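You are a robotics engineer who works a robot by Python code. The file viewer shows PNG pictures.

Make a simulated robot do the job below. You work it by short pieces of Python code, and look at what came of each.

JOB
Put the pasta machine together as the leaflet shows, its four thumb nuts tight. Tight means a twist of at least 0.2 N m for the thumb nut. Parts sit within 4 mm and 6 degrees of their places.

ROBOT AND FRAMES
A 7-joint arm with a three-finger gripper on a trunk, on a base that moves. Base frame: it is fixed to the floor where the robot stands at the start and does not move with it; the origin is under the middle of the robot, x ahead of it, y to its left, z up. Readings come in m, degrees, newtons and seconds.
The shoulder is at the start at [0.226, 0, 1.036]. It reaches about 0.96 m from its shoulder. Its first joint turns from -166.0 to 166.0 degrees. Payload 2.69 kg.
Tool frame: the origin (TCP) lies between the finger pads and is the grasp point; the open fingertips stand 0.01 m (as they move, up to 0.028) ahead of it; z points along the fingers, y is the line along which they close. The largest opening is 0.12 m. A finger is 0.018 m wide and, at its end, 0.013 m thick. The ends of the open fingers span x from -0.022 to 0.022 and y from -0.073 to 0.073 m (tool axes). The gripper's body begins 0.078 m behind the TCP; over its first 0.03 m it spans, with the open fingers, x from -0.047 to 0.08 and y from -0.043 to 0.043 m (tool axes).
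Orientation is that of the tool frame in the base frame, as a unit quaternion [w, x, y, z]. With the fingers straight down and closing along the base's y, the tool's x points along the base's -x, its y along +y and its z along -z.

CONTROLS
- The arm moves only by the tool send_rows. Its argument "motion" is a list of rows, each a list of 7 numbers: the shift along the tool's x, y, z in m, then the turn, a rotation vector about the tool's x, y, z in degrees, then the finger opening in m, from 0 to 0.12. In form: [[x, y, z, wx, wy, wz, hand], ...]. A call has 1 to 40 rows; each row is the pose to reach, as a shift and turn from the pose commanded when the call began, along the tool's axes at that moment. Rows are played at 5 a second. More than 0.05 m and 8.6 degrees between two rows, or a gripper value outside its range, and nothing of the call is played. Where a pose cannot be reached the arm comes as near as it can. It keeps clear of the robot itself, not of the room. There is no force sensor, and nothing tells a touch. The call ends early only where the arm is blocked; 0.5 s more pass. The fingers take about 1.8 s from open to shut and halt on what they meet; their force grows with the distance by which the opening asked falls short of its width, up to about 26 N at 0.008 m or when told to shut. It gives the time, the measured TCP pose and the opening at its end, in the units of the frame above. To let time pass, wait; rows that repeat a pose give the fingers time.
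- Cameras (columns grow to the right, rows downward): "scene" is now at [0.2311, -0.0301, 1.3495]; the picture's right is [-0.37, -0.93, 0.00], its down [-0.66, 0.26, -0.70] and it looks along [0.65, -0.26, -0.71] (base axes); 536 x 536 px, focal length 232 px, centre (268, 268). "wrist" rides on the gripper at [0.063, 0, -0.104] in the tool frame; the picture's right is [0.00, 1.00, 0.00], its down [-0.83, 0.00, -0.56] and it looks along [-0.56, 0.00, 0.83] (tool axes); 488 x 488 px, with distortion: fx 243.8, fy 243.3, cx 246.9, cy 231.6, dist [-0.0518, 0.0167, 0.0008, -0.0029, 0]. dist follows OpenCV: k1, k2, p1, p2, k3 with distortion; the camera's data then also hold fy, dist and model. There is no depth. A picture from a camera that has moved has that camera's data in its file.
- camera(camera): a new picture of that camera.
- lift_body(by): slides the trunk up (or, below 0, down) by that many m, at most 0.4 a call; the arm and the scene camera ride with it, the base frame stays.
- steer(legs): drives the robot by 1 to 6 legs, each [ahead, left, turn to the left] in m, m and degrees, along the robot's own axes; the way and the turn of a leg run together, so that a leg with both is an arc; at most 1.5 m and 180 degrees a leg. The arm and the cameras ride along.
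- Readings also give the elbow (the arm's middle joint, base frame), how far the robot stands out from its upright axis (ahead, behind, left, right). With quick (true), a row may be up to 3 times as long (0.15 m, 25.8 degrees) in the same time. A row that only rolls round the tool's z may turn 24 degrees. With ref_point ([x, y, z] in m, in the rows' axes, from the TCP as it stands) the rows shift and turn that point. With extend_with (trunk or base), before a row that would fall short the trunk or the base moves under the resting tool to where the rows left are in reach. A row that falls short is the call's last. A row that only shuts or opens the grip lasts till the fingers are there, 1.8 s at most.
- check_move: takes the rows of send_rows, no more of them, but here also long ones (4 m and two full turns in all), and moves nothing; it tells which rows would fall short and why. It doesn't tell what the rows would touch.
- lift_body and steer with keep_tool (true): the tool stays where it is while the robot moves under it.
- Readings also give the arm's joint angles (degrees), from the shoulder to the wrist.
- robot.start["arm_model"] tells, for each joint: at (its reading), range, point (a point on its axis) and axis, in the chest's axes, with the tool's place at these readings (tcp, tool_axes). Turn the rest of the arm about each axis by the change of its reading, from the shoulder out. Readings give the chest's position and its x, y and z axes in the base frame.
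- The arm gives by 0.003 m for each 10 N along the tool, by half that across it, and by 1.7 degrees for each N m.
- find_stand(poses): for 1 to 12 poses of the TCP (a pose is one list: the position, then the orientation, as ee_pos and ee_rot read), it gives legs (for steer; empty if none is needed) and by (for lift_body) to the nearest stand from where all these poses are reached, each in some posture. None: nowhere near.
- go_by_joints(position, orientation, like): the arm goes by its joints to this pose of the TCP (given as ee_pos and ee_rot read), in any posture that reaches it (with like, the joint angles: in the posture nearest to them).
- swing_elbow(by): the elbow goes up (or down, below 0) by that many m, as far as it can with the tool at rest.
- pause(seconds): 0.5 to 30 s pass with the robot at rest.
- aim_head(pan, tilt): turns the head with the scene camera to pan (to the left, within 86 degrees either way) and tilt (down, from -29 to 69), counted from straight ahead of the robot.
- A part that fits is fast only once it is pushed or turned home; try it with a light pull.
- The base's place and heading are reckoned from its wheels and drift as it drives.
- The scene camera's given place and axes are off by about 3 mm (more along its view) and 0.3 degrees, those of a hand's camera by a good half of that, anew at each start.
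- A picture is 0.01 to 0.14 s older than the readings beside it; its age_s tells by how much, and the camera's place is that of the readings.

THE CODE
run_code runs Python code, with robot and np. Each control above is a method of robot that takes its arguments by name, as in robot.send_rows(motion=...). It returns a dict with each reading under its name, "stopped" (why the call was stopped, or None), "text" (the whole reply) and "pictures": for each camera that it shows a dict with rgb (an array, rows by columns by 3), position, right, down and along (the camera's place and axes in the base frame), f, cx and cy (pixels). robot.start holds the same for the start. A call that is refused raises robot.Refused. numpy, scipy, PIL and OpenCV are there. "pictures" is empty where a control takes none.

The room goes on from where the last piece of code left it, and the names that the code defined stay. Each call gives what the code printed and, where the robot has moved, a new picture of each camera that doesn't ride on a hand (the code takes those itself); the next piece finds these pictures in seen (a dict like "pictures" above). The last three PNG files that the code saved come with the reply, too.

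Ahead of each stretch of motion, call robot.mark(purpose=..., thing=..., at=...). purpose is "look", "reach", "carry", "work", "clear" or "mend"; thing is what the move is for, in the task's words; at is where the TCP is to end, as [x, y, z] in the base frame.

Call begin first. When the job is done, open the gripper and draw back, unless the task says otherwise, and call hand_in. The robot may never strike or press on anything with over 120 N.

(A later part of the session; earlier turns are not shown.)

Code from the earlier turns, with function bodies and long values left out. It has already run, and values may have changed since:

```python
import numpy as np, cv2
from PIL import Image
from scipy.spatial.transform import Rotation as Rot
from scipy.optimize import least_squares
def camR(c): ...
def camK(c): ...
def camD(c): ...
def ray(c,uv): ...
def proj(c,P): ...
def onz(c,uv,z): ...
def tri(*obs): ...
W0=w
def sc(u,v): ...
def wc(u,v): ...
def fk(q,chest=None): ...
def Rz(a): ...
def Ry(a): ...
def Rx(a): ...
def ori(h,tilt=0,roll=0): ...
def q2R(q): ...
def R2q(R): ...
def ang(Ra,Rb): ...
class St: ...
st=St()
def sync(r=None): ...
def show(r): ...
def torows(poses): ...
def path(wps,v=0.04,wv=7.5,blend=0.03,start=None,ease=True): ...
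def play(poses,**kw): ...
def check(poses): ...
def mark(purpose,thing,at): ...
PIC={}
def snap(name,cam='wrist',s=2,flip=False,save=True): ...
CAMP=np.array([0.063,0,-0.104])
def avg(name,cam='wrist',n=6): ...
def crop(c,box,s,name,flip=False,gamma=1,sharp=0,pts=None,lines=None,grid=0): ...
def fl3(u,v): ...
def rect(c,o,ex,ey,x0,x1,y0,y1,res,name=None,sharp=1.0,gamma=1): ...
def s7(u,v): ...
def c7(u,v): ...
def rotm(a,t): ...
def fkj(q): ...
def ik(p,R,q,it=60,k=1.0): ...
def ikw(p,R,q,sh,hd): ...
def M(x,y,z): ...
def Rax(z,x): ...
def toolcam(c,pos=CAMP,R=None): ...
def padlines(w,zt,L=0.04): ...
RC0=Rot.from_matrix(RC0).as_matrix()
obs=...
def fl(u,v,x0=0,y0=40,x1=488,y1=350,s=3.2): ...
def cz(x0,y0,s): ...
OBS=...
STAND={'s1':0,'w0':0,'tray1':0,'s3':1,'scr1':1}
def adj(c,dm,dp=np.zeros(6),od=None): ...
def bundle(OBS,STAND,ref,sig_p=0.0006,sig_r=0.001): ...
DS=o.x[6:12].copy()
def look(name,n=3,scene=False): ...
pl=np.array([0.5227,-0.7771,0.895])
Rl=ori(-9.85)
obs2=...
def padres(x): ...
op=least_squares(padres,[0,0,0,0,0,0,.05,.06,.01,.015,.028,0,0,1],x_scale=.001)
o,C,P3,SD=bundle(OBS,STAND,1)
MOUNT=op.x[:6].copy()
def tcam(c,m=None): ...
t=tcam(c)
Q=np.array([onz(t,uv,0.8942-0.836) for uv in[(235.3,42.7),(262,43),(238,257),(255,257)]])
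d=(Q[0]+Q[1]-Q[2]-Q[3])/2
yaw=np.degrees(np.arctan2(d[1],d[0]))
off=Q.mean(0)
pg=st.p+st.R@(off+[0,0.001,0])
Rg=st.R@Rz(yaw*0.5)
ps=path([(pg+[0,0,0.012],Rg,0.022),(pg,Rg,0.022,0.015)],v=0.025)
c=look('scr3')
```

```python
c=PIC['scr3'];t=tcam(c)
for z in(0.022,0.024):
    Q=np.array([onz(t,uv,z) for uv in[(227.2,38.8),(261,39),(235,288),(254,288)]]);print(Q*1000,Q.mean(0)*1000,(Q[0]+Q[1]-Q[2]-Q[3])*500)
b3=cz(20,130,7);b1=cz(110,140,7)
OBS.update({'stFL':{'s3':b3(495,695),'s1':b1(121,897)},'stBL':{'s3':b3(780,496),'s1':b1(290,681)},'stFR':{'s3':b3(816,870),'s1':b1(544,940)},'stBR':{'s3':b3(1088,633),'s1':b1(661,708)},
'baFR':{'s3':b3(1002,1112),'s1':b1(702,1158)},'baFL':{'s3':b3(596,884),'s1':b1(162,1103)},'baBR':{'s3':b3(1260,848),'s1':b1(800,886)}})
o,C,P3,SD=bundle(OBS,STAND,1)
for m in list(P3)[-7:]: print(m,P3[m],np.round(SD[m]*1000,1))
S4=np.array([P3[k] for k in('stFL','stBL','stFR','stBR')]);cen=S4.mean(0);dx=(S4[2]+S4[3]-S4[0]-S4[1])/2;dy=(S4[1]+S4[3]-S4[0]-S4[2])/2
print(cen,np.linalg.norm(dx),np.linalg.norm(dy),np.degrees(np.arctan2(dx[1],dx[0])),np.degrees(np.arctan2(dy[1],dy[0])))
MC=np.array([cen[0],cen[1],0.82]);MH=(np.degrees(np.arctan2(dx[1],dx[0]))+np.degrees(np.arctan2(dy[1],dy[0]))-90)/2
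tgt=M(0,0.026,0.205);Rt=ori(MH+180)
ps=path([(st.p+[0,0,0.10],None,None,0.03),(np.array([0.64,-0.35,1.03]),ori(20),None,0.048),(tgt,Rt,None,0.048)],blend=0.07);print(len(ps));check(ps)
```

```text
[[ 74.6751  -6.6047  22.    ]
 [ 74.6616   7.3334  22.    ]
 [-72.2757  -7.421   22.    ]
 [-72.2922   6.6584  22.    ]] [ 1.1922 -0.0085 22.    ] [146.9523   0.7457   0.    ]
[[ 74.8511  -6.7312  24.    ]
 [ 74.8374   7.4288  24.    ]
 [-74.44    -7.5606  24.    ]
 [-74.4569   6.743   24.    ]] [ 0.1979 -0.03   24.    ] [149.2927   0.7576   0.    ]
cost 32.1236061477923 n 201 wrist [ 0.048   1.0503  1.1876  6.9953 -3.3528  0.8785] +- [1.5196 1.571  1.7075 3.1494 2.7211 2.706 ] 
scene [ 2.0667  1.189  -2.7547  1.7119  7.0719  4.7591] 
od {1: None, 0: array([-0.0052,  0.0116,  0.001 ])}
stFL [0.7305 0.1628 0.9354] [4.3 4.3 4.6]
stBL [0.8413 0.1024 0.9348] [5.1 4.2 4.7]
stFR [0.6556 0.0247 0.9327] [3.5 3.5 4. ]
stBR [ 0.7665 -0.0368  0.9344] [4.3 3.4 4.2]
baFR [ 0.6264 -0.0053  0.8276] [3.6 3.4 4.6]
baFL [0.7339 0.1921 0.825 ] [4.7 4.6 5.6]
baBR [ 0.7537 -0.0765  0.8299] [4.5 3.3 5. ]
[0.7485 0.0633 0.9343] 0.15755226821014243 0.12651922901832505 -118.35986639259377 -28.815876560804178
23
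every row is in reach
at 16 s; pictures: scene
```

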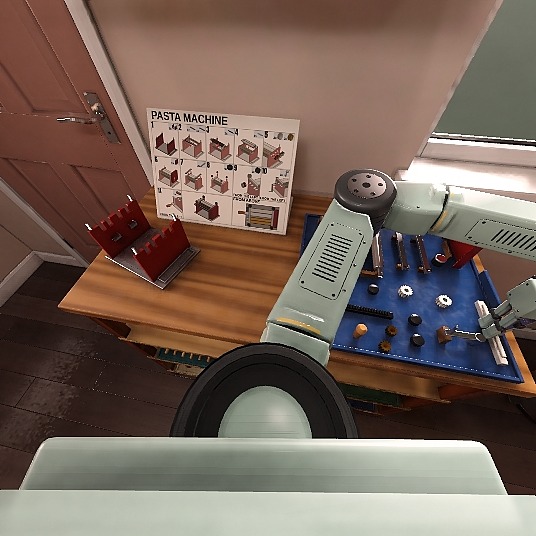

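```python
mark('carry','scraper',M(0,0.026,0.085))
r=play(ps)
c=look('m1',scene=True)
crop(c,(90,0,400,350),4,'a',grid=10,gamma=0.8,sharp=0.7)
```

```text
t 21.1 stopped None pos [0.7688 0.0531 1.0261] err mm [-2.5  2.3  1.1] rot err [ 0.14  0.22 -0.23] w 0.0141 q [-78.2, 108.5, 77.4, 78.8, 73.9, 105.5, 114.2] elbow [0.4265, 0.0472, 1.1546]
m1 cam-in-cmd [-0.3  1.6 -0.1] [-5.1 -2.1 -0.7] cam-in-read [ 0.5 -1.5  1. ] [-0.6 -1.7 -4.7]
at 21 s; pictures: scene, a.png
```

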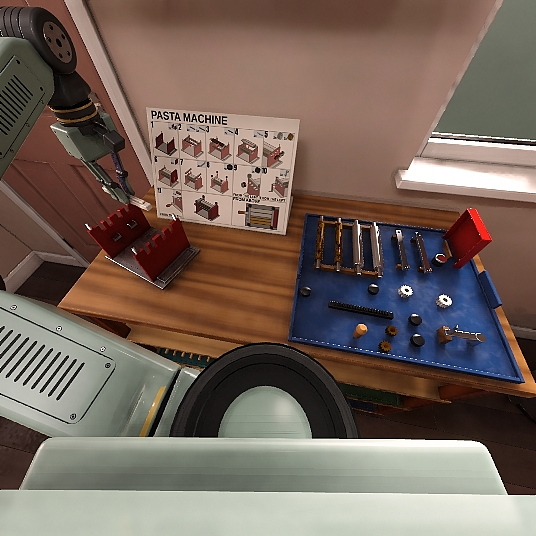

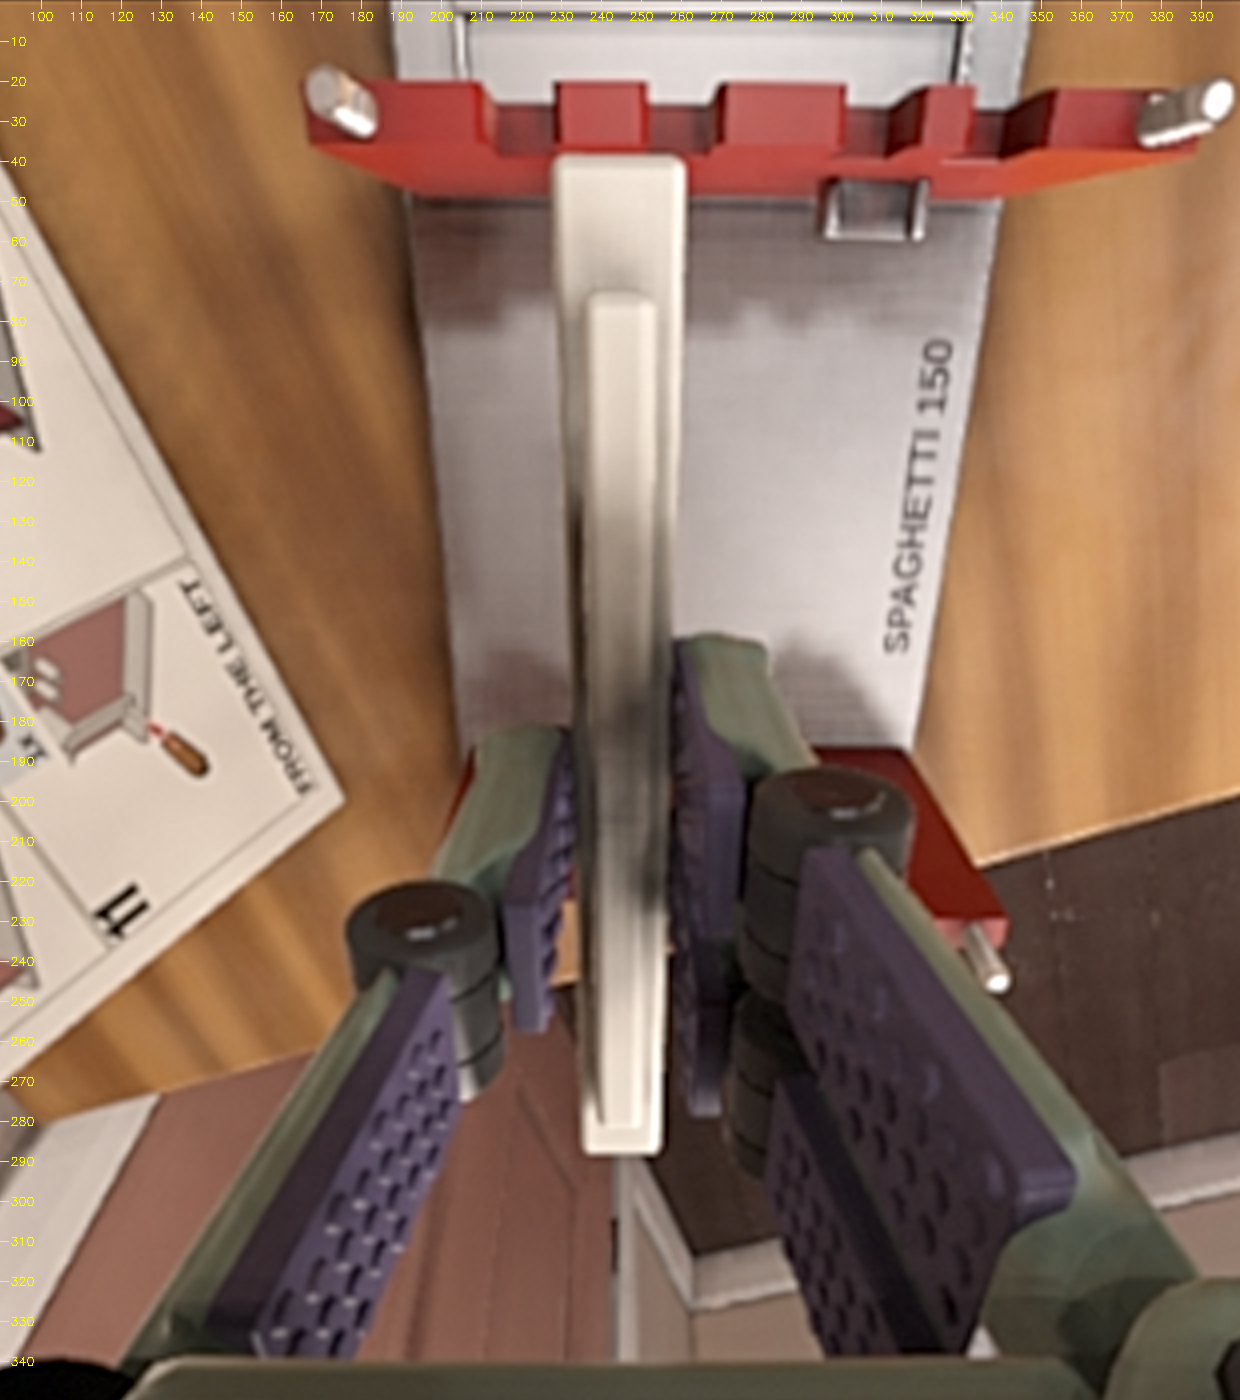

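```python
crop(PIC['m1'],(160,0,290,70),12,'a',grid=5,gamma=0.9)
crop(PIC['m1'],(275,0,405,70),12,'b',grid=5,gamma=0.9)
a=crop(PIC['m1'],(290,170,360,260),10,None,grid=5,gamma=0.8);b=crop(PIC['m1'],(180,170,250,260),10,None,grid=5,gamma=0.8)
Image.fromarray(np.hstack([b,a])).save('c.png')
```

```text
at 21 s; pictures: a.png, b.png, c.png
```

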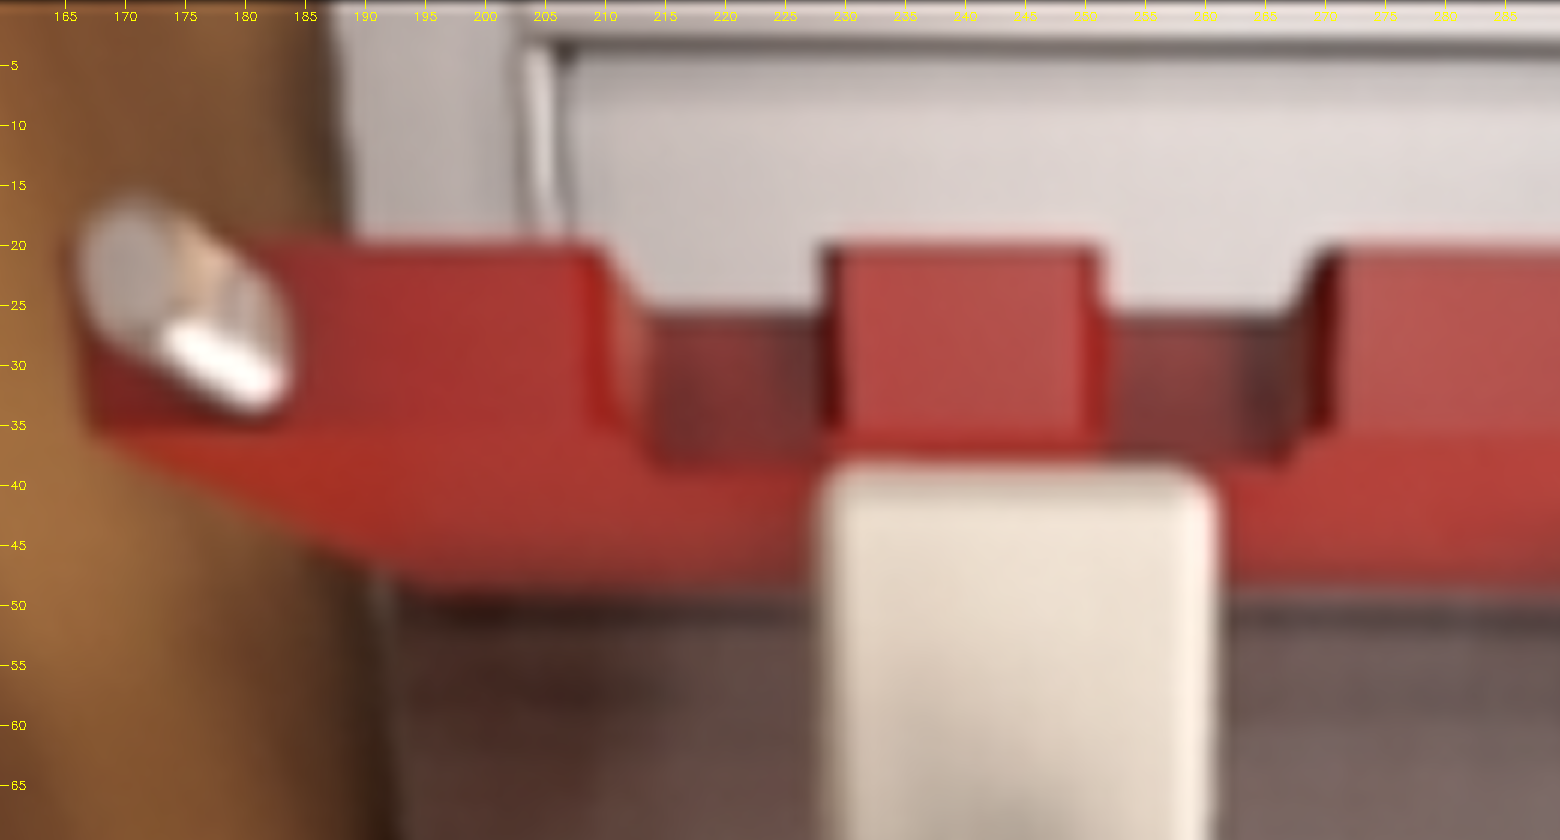

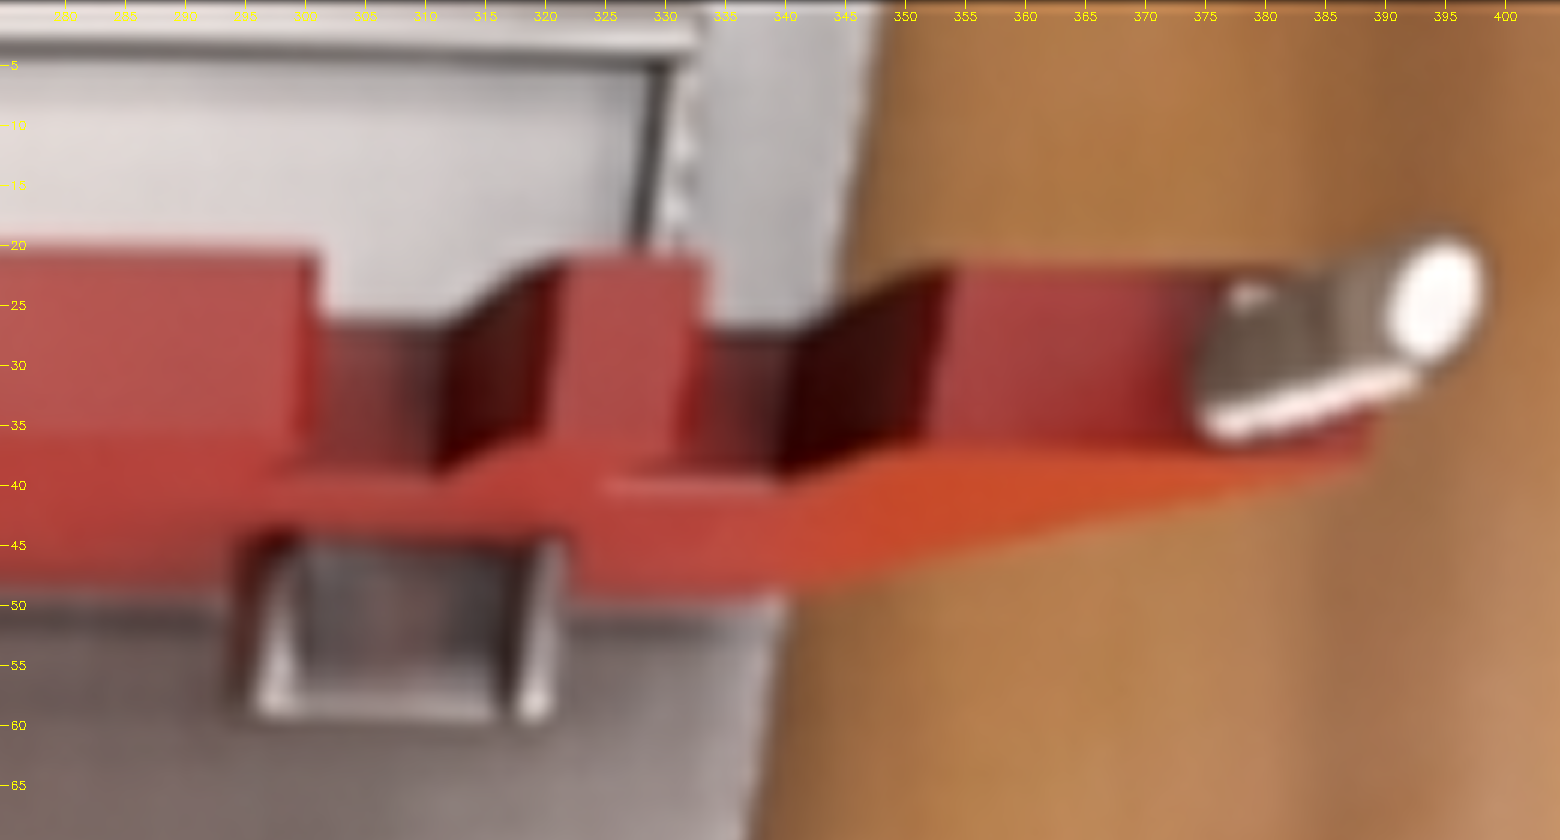

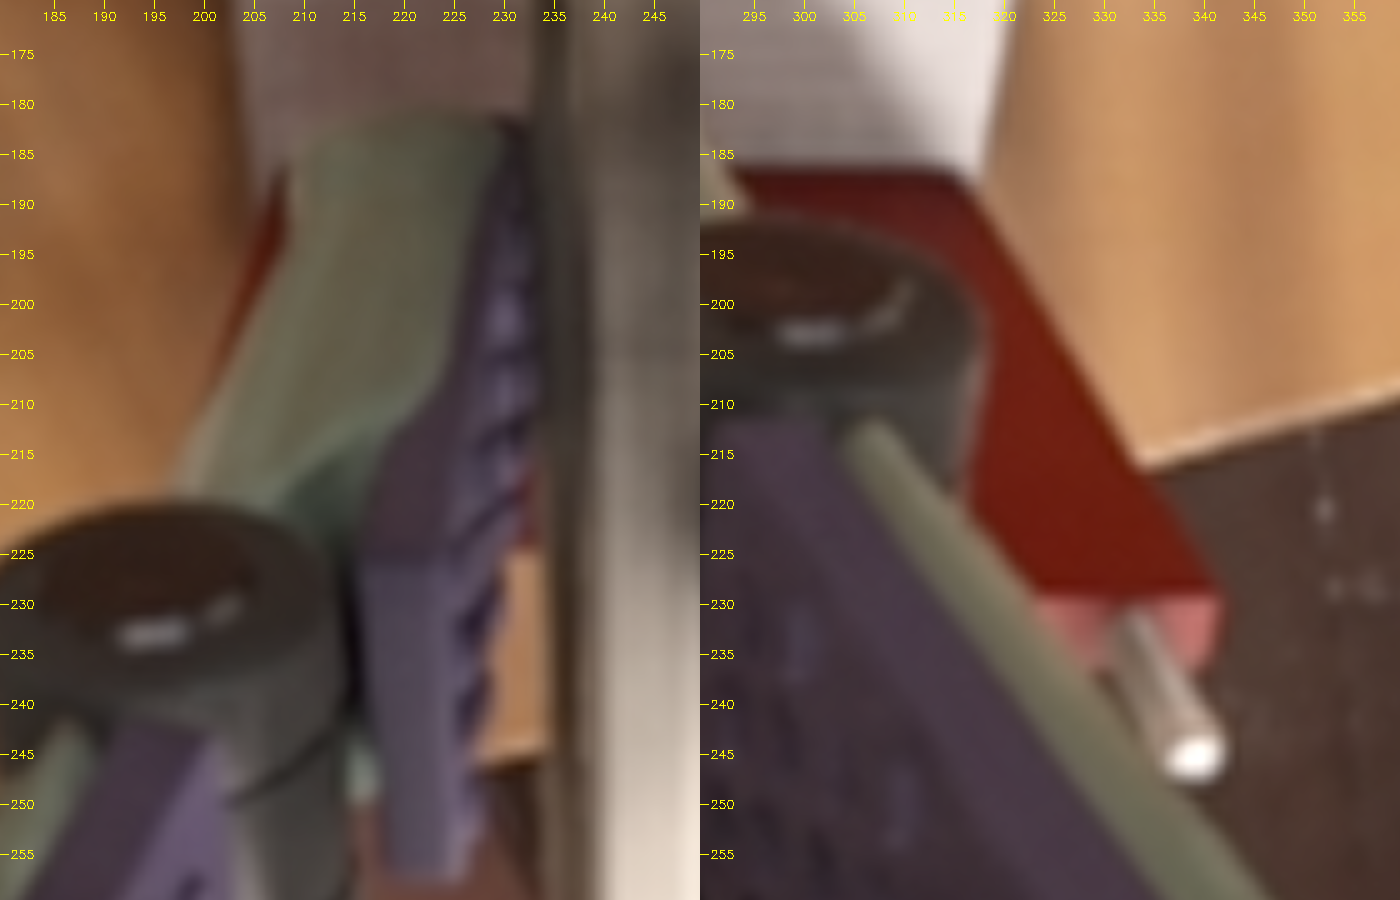

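```python
GIV=np.array([-0.1e-3,-1.45e-3,0.15e-3,-0.2e-3,0.5e-3,-6.0e-3])  # mean given mount, relative to nominal
def eepose(c):
    "tool pose for a picture: mean of the reading and of the pose implied by the camera's given place"
    Rg=camR(c).T@(RC0@Rot.from_rotvec(GIV[3:]).as_matrix().T);Rg=Rot.from_matrix(Rg).as_matrix()
    R=Rot.from_matrix([Rg,c['ee_R']]).mean().as_matrix()
    pg=np.array(c['position'])-R@(CAMP+GIV[:3])
    return (pg+c['ee_p'])/2,R
def wcam(c,m=None,dp=np.zeros(6),ep=None):
    m=MOUNT if m is None else m
    p,R=ep or eepose(c);p=p+dp[:3];R=Rot.from_rotvec(dp[3:]).as_matrix()@R
    Rc=RC0@Rot.from_rotvec(m[3:6]).as_matrix().T@R.T
    d=dict(c);d.update(position=p+R@(CAMP+m[:3]),right=Rc[0],down=Rc[1],along=Rc[2]);return d
GEO=dict(G=.075,T=.010,WP=.072,H=.108,ys=.064,hs=.02,y1=.0395,y2=.013,y3=-.02,y4=-.042,sw=.0057,sd=.018,bf=-.031,bw=.0105,bz=-.045,bl=.01,br=.026,BW=.075,BR=.125,BL=-.105)
GSIG={k:.004 for k in GEO};GSIG.update(bz=.02,BR=.01,BL=.01,sd=.01)
MO={'m1':[('G,WP,0',(167.3,35.5)),('G,-WP,0',(388.3,37.3)),('G,WP,-H',(194.5,48.8)),('G,-WP,-H',(338,49.3)),('-G,-WP,0',(341.7,229.2)),('-G-T,-WP,0',(340.8,236)),('-G,-WP,-H',(315.3,186.5)),('-G,WP,-H',(207.7,186.3)),
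('G+T/2,ys,hs',(170.3,22.3)),('G+T/2,-ys,hs',(394.2,24.6)),('-G-T/2,-ys,hs',(338.8,245.2)),
('G+T,y1+sw,0',(210,19.8)),('G+T,y1-sw,0',(228,19.8)),('G+T,y2+sw,0',(251.3,19.9)),('G+T,y2-sw,0',(269.3,20)),('G+T,y3+sw,0',(301.3,20.3)),('G+T,y3-sw,0',(320,20.8)),('G+T,y4+sw,0',(333.6,21)),('G+T,y4-sw,0',(352.3,21.4)),
('G+T,y1+sw,-sd',(213.3,25.5)),('G+T,y2-sw,-sd',(267,25.6)),('G+T,y3-sw,-sd',(312,26.3)),('G+T,y4-sw,-sd',(341,27)),('G,y4-sw,-sd',(339.5,39.5)),('G,y1+sw,-sd',(214,38.5)),
('G-bl,bf+bw,bz',(296,59.3)),('G-bl,bf-bw,bz',(320.3,59.8)),('G,bf+bw,bz',(298,43.8)),('G,bf-bw,bz',(322,44.3))],
's3':[('-G-T/2,-ys,0',b3(495,695)),('-G-T/2,ys,0',b3(780,496)),('G+T/2,-ys,0',b3(816,870)),('G+T/2,ys,0',b3(1088,633)),('-G-T/2,-ys,hs',b3(461,662)),('-G-T/2,ys,hs',b3(755,459)),('G+T/2,-ys,hs',b3(787,828)),('G+T/2,ys,hs',b3(1068,594)),
('BR,-BW,-H',b3(1002,1112)),('BL,-BW,-H',b3(596,884)),('BR,BW,-H',b3(1260,848)),('G+T,-WP,-H',b3(938,1065)),('G+T,WP,-H',b3(1196,812)),('-G,-WP,-H',b3(650,903)),('-G,WP,-H',b3(920,680)),
('-G+bl,bf-bw+.001,bz',b3(686,722)) if 0 else ('-G+bl/2,bf+bw-.001,bz',b3(682,722)),('-G+bl/2,br-bw+.001,bz',b3(760,664))]}
def mpts(ex,g): return np.array([eval(e,{},g) for e in ex],float)
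def mworld(P,mp): return np.atleast_2d(P)@Rz(np.degrees(mp[3])).T+mp[:3]
MP=np.array([0.7485,0.0633,0.9343,np.radians(-118.6)])
MSIG=np.array([.001,.0004,.0013,.002,.003,.002])
def mfit(MO,free=True,sig_p=.0006,sig_r=.001):
    keys=list(GEO) if free else [];pics=list(MO)
    def unpack(x):
        g=dict(GEO);g.update(zip(keys,x[16:16+len(keys)]));k=16+len(keys);C={}
        for n in pics:
            C[n]=wcam(PIC[n],x[4:10],x[k:k+6],EP[n]) if 'dist' in PIC[n] else adj(PIC[n],x[10:16],x[k:k+6]);k+=6
        return g,C
    EP={n:eepose(PIC[n]) for n in pics if 'dist' in PIC[n]}
    def res(x):
        g,C=unpack(x);r=[]
        for n in pics: r.append(((proj(C[n],mworld(mpts([e for e,_ in MO[n]],g),x[:4]))-np.array([u for _,u in MO[n]]))/0.45).ravel())
        return np.concatenate(r+[(x[4:10]-MOUNT)/MSIG,(x[10:16]-DS)/np.array([.003]*3+[.004]*3),[(g[k]-GEO[k])/GSIG[k] for k in keys],(x[16+len(keys):].reshape(-1,6)/np.array([sig_p]*3+[sig_r]*3)).ravel()])
    x0=np.r_[MP,MOUNT,DS,[GEO[k] for k in keys],np.zeros(6*len(pics))]
    o=least_squares(res,x0,x_scale=.001,loss='soft_l1',f_scale=2);g,C=unpack(o.x);sd=np.sqrt(np.diag(np.linalg.inv(o.jac.T@o.jac)))
    print('cost',round(o.cost,1),len(o.fun),'pose',o.x[:3],np.degrees(o.x[3]),'+-',sd[:4]*1000,'\nmount',o.x[4:10]*1000,'scene',o.x[10:16]*1000)
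    print({k:(round(g[k]*1000,1),round(sd[16+i]*1000,1)) for i,k in enumerate(keys)})
    for n in pics:
        e=proj(C[n],mworld(mpts([e for e,_ in MO[n]],g),o.x[:4]))-np.array([u for _,u in MO[n]])
        print(n,'rms',np.sqrt((e**2).mean()).round(2),[(MO[n][i][0],e[i].round(1).tolist()) for i in range(len(e)) if np.abs(e[i]).max()>0.9])
    return o,g,C
DS=o.x[6:12].copy()
om,g,CM=mfit(MO)
```

```text
cost 30.0 136 pose [0.7446 0.0562 0.9341] -118.76904823535689 +- [0.9471 1.3187 2.1084 2.22  ] 
mount [ 0.414   1.359   0.3433 -0.6243 -1.6948 -0.5742] scene [ 4.3351  1.508  -2.487   4.4524  4.5567  3.2572]
{'G': (np.float64(74.7), np.float64(0.6)), 'T': (np.float64(7.7), np.float64(0.1)), 'WP': (np.float64(71.5), np.float64(0.6)), 'H': (np.float64(104.2), np.float64(1.0)), 'ys': (np.float64(63.2), np.float64(0.5)), 'hs': (np.float64(19.9), np.float64(0.6)), 'y1': (np.float64(37.7), np.float64(0.4)), 'y2': (np.float64(12.0), np.float64(0.2)), 'y3': (np.float64(-19.5), np.float64(0.3)), 'y4': (np.float64(-40.0), np.float64(0.4)), 'sw': (np.float64(5.8), np.float64(0.1)), 'sd': (np.float64(20.7), np.float64(0.7)), 'bf': (np.float64(-30.3), np.float64(0.4)), 'bw': (np.float64(9.9), np.float64(0.2)), 'bz': (np.float64(-45.2), np.float64(1.2)), 'bl': (np.float64(11.1), np.float64(0.3)), 'br': (np.float64(25.3), np.float64(1.3)), 'BW': (np.float64(73.4), np.float64(0.9)), 'BR': (np.float64(117.8), np.float64(1.4)), 'BL': (np.float64(-102.2), np.float64(2.1))}
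m1 rms 0.35 [('G,bf+bw,bz', [-0.4, -0.9]), ('G,bf-bw,bz', [0.2, -1.0])]
s3 rms 0.37 []
at 21 s; pictures: none, as the robot has not moved
```

```python
MP=om.x[:4].copy();GEO.update(g);GEO.update(G=.075,T=.008);GSIG={k:.002 for k in GEO};GSIG.update(G=.0003,T=.0003)
def Mw(x,y,z): return mworld([x,y,z],MP)[0]
def MR(): return Rz(np.degrees(MP[3]))
def resync(c,k=0.6):
    p,R=eepose(c);st.p=st.p+(p-st.p)*k;st.R=st.R@Rot.from_rotvec(Rot.from_matrix(st.R.T@R).as_rotvec()*k).as_matrix()
resync(PIC['m1'],0.8)
Rt=ori(np.degrees(MP[3])+180)@Rz(-0.2)
tgt=Mw(-0.0007,0.025,0.033+0.007)
r=play(path([(tgt,Rt)],v=0.025))
c=look('m2')
def wire(g=None,mp=None):
    g=g or GEO;mp=MP if mp is None else mp;L=[]
    prof=[('WP','-H'),('WP','0')]
    for y in('y1','y2','y3','y4'): prof+=[(y+'+sw','0'),(y+'+sw','-sd'),(y+'-sw','-sd'),(y+'-sw','0')]
    prof+=[('-WP','0'),('-WP','-H'),('WP','-H')]
    for x in('G','G+T','-G','-G-T'): L.append([f'{x},{y},{z}' for y,z in prof])
    for sx in('','-'):
        for b in('bf','br'): L.append([f'{sx}G,{b}+bw,bz',f'{sx}(G-bl),{b}+bw,bz',f'{sx}(G-bl),{b}-bw,bz',f'{sx}G,{b}-bw,bz'])
        for sy in('','-'): L.append([f'{sx}(G+T/2),{sy}ys,0',f'{sx}(G+T/2),{sy}ys,hs'])
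    out=[]
    for l in L:
        P=mworld(mpts(l,g),mp);out.append(np.vstack([np.linspace(a,b,5)[:-1] for a,b in zip(P[:-1],P[1:])]+[P[-1:]]))
    return out
MOUNT=om.x[4:10].copy();DS=om.x[10:16].copy()
cw=wcam(c)
crop(cw,(110,0,300,90),8,'a',grid=5,gamma=0.9);crop(cw,(298,0,488,90),8,'b',grid=5,gamma=0.9);crop(cw,(100,0,488,350),3.5,'c',grid=10,gamma=0.8,lines=wire())
```

```text
t 22.3 stopped None pos [0.7678 0.0444 0.9754] err mm [ 1.  -0.4  1.3] rot err [-0.22  0.14  0.16] w 0.0141 q [-79.9, 104.5, 79.6, 85.0, 76.0, 101.3, 110.7] elbow [0.4191, 0.0566, 1.1322]
m2 cam-in-cmd [ 0.  -2.4 -0.2] [-0.2  5.4 -8.9] cam-in-read [ 0.6 -1.1  1.4] [ 0.1  0.9 -6.1]
at 22 s; pictures: scene, a.png, b.png, c.png
```

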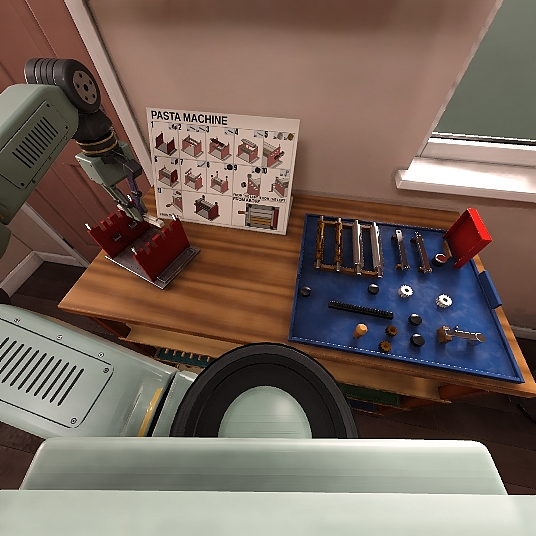

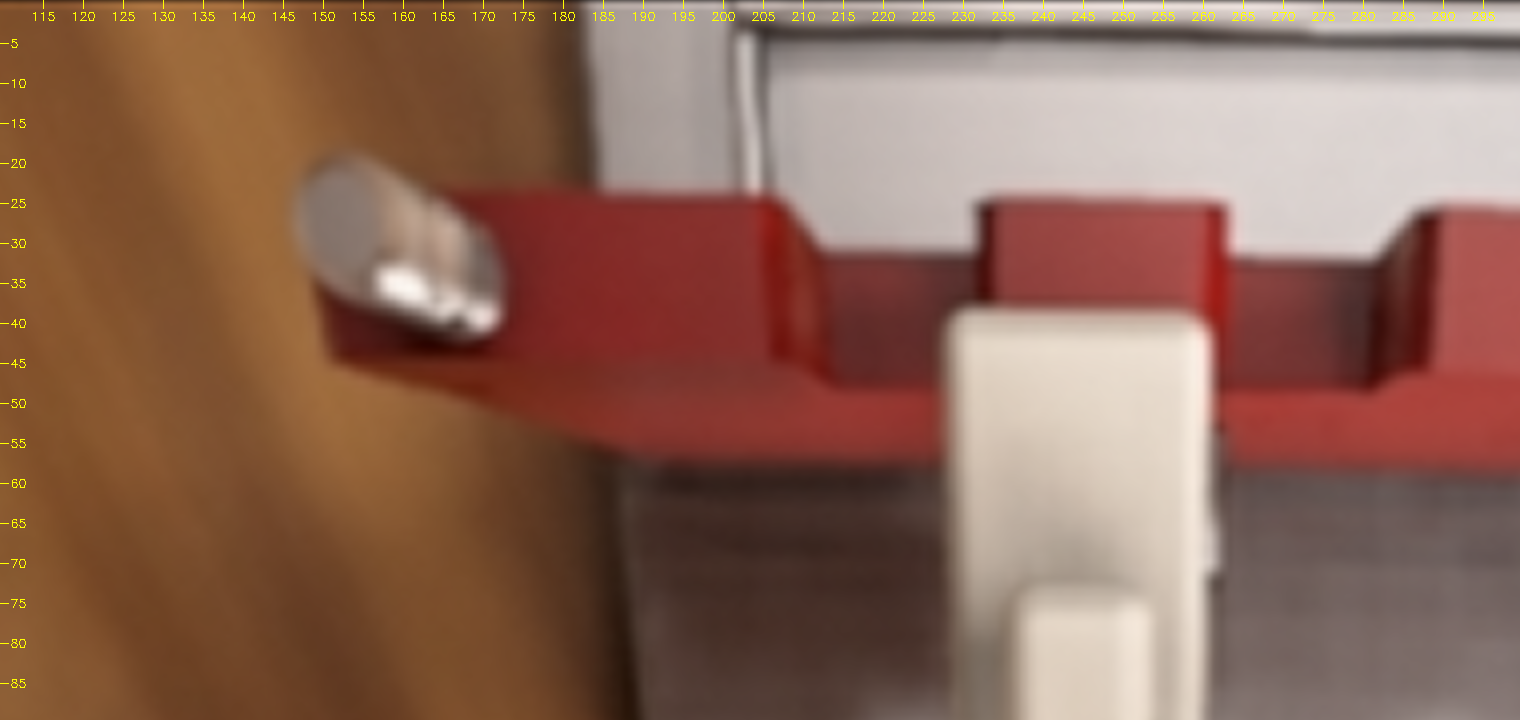

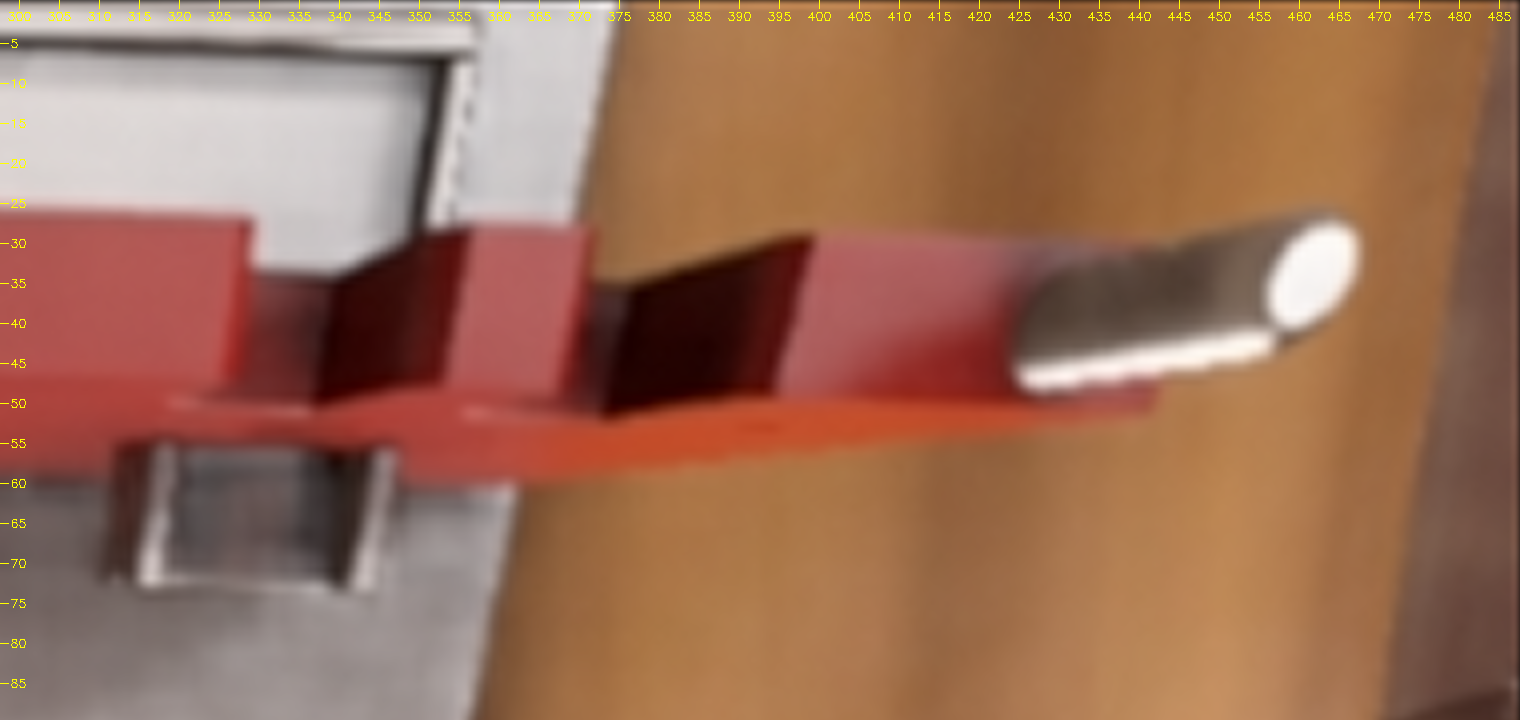

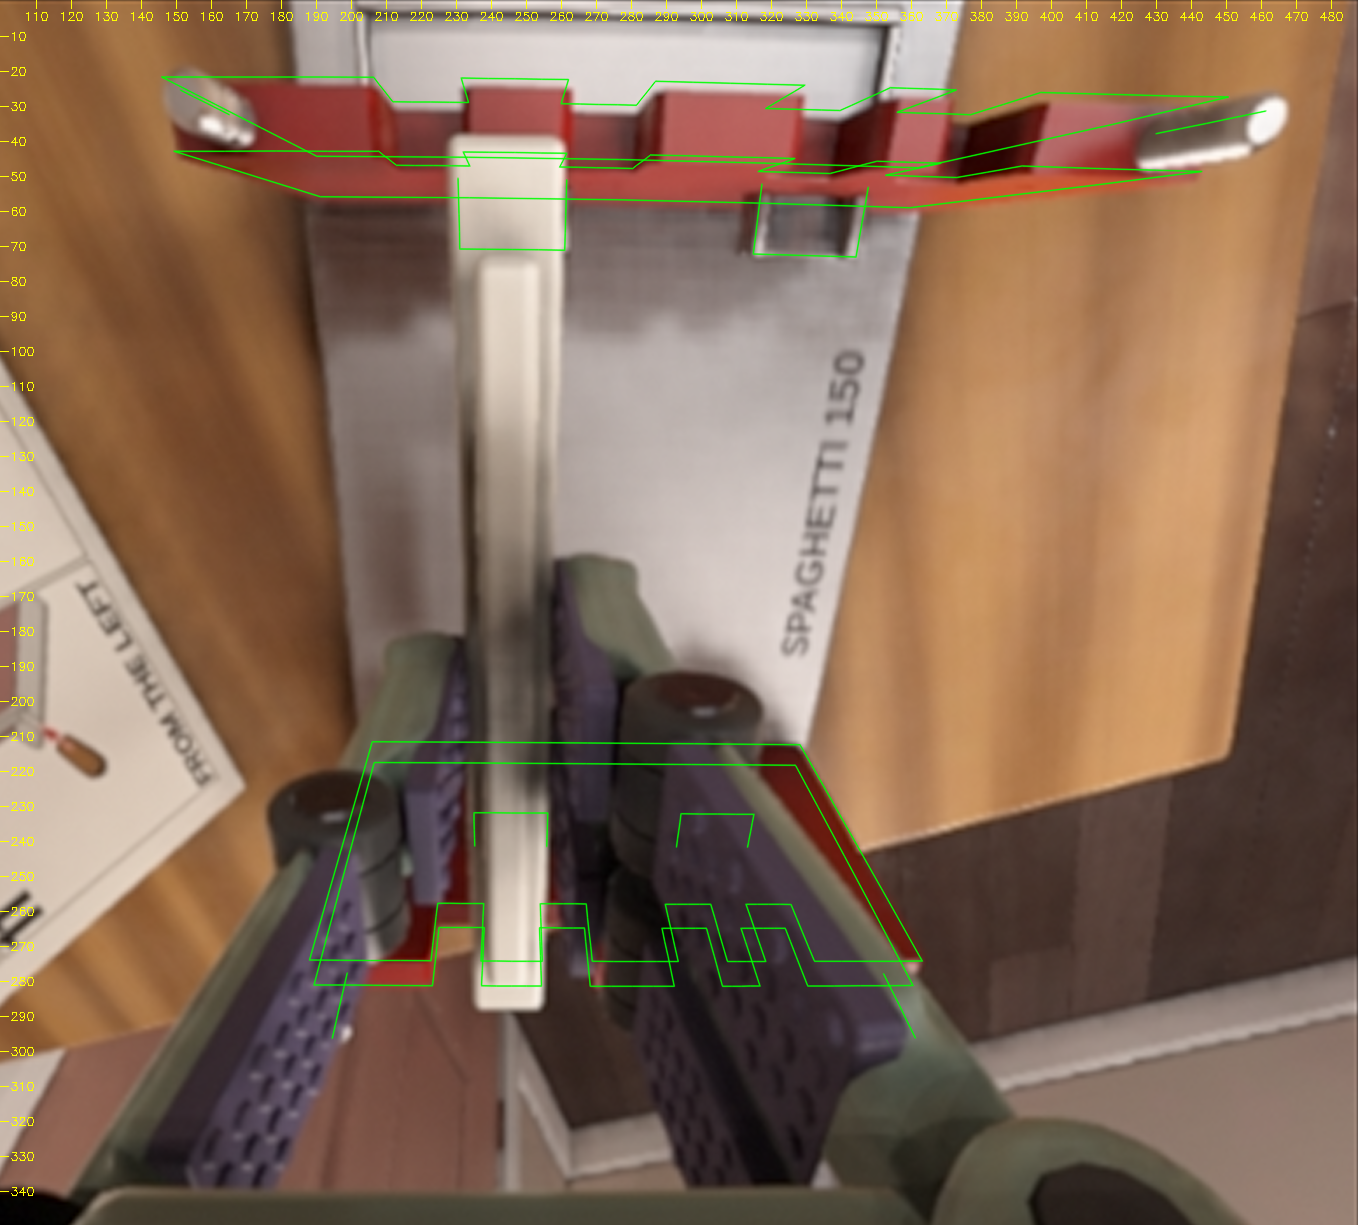

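```python
MO['m2']=[('G,WP,0',(151,44.5)),('G,-WP,0',(442,51)),('G,WP,-H',(190.3,57.3)),('G,-WP,-H',(360,60)),('G+T/2,ys,hs',(151.8,27.2)),('G+T/2,-ys,hs',(461.6,33.8)),
('G+T,y1+sw,0',(206.7,24)),('G+T,y1-sw,0',(231.5,24.5)),('G+T,y2+sw,0',(262.8,25)),('G+T,y2-sw,0',(287.7,25.5)),('G+T,y3+sw,0',(329.3,26.8)),('G+T,y3-sw,0',(354.7,27.8)),('G+T,y4+sw,0',(372,28.2)),('G+T,y4-sw,0',(397.7,28.8)),
('G+T,y1+sw,-sd',(212.3,31)),('G+T,y2-sw,-sd',(281.7,32.3)),('G+T,y3-sw,-sd',(339.3,33.9)),('G+T,y4-sw,-sd',(376.7,35)),('G,y4-sw,-sd',(373,52)),('G,y1+sw,-sd',(213.3,48.2)),('G,y3-sw,-sd',(337,50.5)),
('G-bl,bf+bw,bz',(314.7,73)),('G-bl,bf-bw,bz',(344.3,74)),('G,bf+bw,bz',(317,54.5)),('G,bf-bw,bz',(347.3,55.7)),('G-bl,br-bw,bz',(262.3,71.5)),('-G,-WP,-H',(328.3,212.3)),('-G,-WP,0',(362.6,274))]
om,g,CM=mfit(MO)
def tool_in_m(cam,mp,m):
    "tool pose in machine frame from a fitted camera"
    Rc=RC0@Rot.from_rotvec(m[3:6]).as_matrix().T;R=camR(cam).T@Rc;p=cam['position']-R@(CAMP+m[:3])
    Q=Rz(np.degrees(mp[3]));return Q.T@(p-mp[:3]),Q.T@R
pm,Rm=tool_in_m(CM['m2'],om.x[:4],om.x[4:10]);print(pm*1000,np.degrees(Rot.from_matrix(Rm@np.diag([1,-1,-1])).as_rotvec()))
t=tcam(c,om.x[4:10])
for z in(0.021,0.022,0.023,0.024):
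    Q=np.array([onz(t,uv,z) for uv in[(227.7,38.3),(261.3,38.6),(235.4,288),(254.7,288)]]);print(z,np.round((Q@Rm.T+pm)*1000,1).tolist())
```

```text
cost 45.6 198 pose [0.7444 0.0565 0.9329] -118.81963639638131 +- [0.7779 1.045  1.476  2.0408] 
mount [ 0.3238  1.3528  0.4611 -1.1173  0.0024 -0.7406] scene [ 4.8411  1.7861 -3.4131  5.9435  4.3007  2.6162]
{'G': (np.float64(74.9), np.float64(0.3)), 'T': (np.float64(7.8), np.float64(0.1)), 'WP': (np.float64(71.8), np.float64(0.3)), 'H': (np.float64(103.8), np.float64(0.6)), 'ys': (np.float64(63.5), np.float64(0.3)), 'hs': (np.float64(20.6), np.float64(0.4)), 'y1': (np.float64(38.0), np.float64(0.2)), 'y2': (np.float64(12.0), np.float64(0.1)), 'y3': (np.float64(-19.6), np.float64(0.2)), 'y4': (np.float64(-40.3), np.float64(0.2)), 'sw': (np.float64(5.9), np.float64(0.1)), 'sd': (np.float64(21.1), np.float64(0.4)), 'bf': (np.float64(-30.5), np.float64(0.3)), 'bw': (np.float64(10.0), np.float64(0.1)), 'bz': (np.float64(-45.9), np.float64(1.0)), 'bl': (np.float64(10.8), np.float64(0.2)), 'br': (np.float64(24.8), np.float64(0.3)), 'BW': (np.float64(73.6), np.float64(0.8)), 'BR': (np.float64(118.1), np.float64(1.1)), 'BL': (np.float64(-102.1), np.float64(1.4))}
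m1 rms 0.34 [('G,y4-sw,-sd', [-0.4, 0.9])]
s3 rms 0.42 [('BR,BW,-H', [0.2, -0.9])]
m2 rms 0.36 [('G,WP,-H', [1.1, -0.4]), ('G,bf-bw,bz', [0.3, -1.0])]
[-0.0865 26.3318 41.6817] [-0.0188 -0.2709  0.4397]
0.021 [[75.3, 33.1, 21.0], [75.3, 19.3, 21.0], [-69.6, 32.6, 20.4], [-69.5, 18.5, 20.4]]
0.022 [[75.4, 33.1, 20.0], [75.4, 19.3, 20.0], [-70.7, 32.6, 19.3], [-70.6, 18.4, 19.4]]
0.023 [[75.5, 33.2, 19.0], [75.5, 19.2, 19.0], [-71.8, 32.7, 18.3], [-71.7, 18.4, 18.3]]
0.024 [[75.6, 33.3, 18.0], [75.6, 19.2, 18.0], [-72.8, 32.7, 17.3], [-72.7, 18.3, 17.3]]
at 22 s; pictures: none, as the robot has not moved
```

```python
MP=om.x[:4].copy();MOUNT=om.x[4:10].copy();DS=om.x[10:16].copy();GEO.update(g);GEO.update(G=.075,T=.008)
def dM(x,y,z): return MR()@np.array([x,y,z])
p1=st.p+dM(-0.0017,-0.0009,-0.003);R1=Rz(-0.27)@st.R
p2=p1+[0,0,-0.0475]
r=play(path([(p1,R1),(p2,R1)],v=0.014,blend=0.002))
c=look('m3')
cw=wcam(c)
crop(cw,(150,0,450,130),5,'a',grid=5,gamma=0.9);crop(cw,(0,0,488,350),3,'c',grid=10,gamma=0.8,lines=wire())
```

```text
t 23.7 stopped None pos [0.7697 0.0455 0.9239] err mm [ 2.9 -1.2  0.3] rot err [ 0.02 -0.26  0.43] w 0.0141 q [-80.8, 100.7, 82.8, 88.4, 79.4, 97.2, 109.7] elbow [0.4146, 0.0647, 1.1037]
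m3 cam-in-cmd [ 1.2 -3.9  1.2] [  1.9  -0.6 -13.3] cam-in-read [ 1.3 -0.7  1.3] [-1.9  1.8 -5.7]
at 24 s; pictures: scene, a.png, c.png
```

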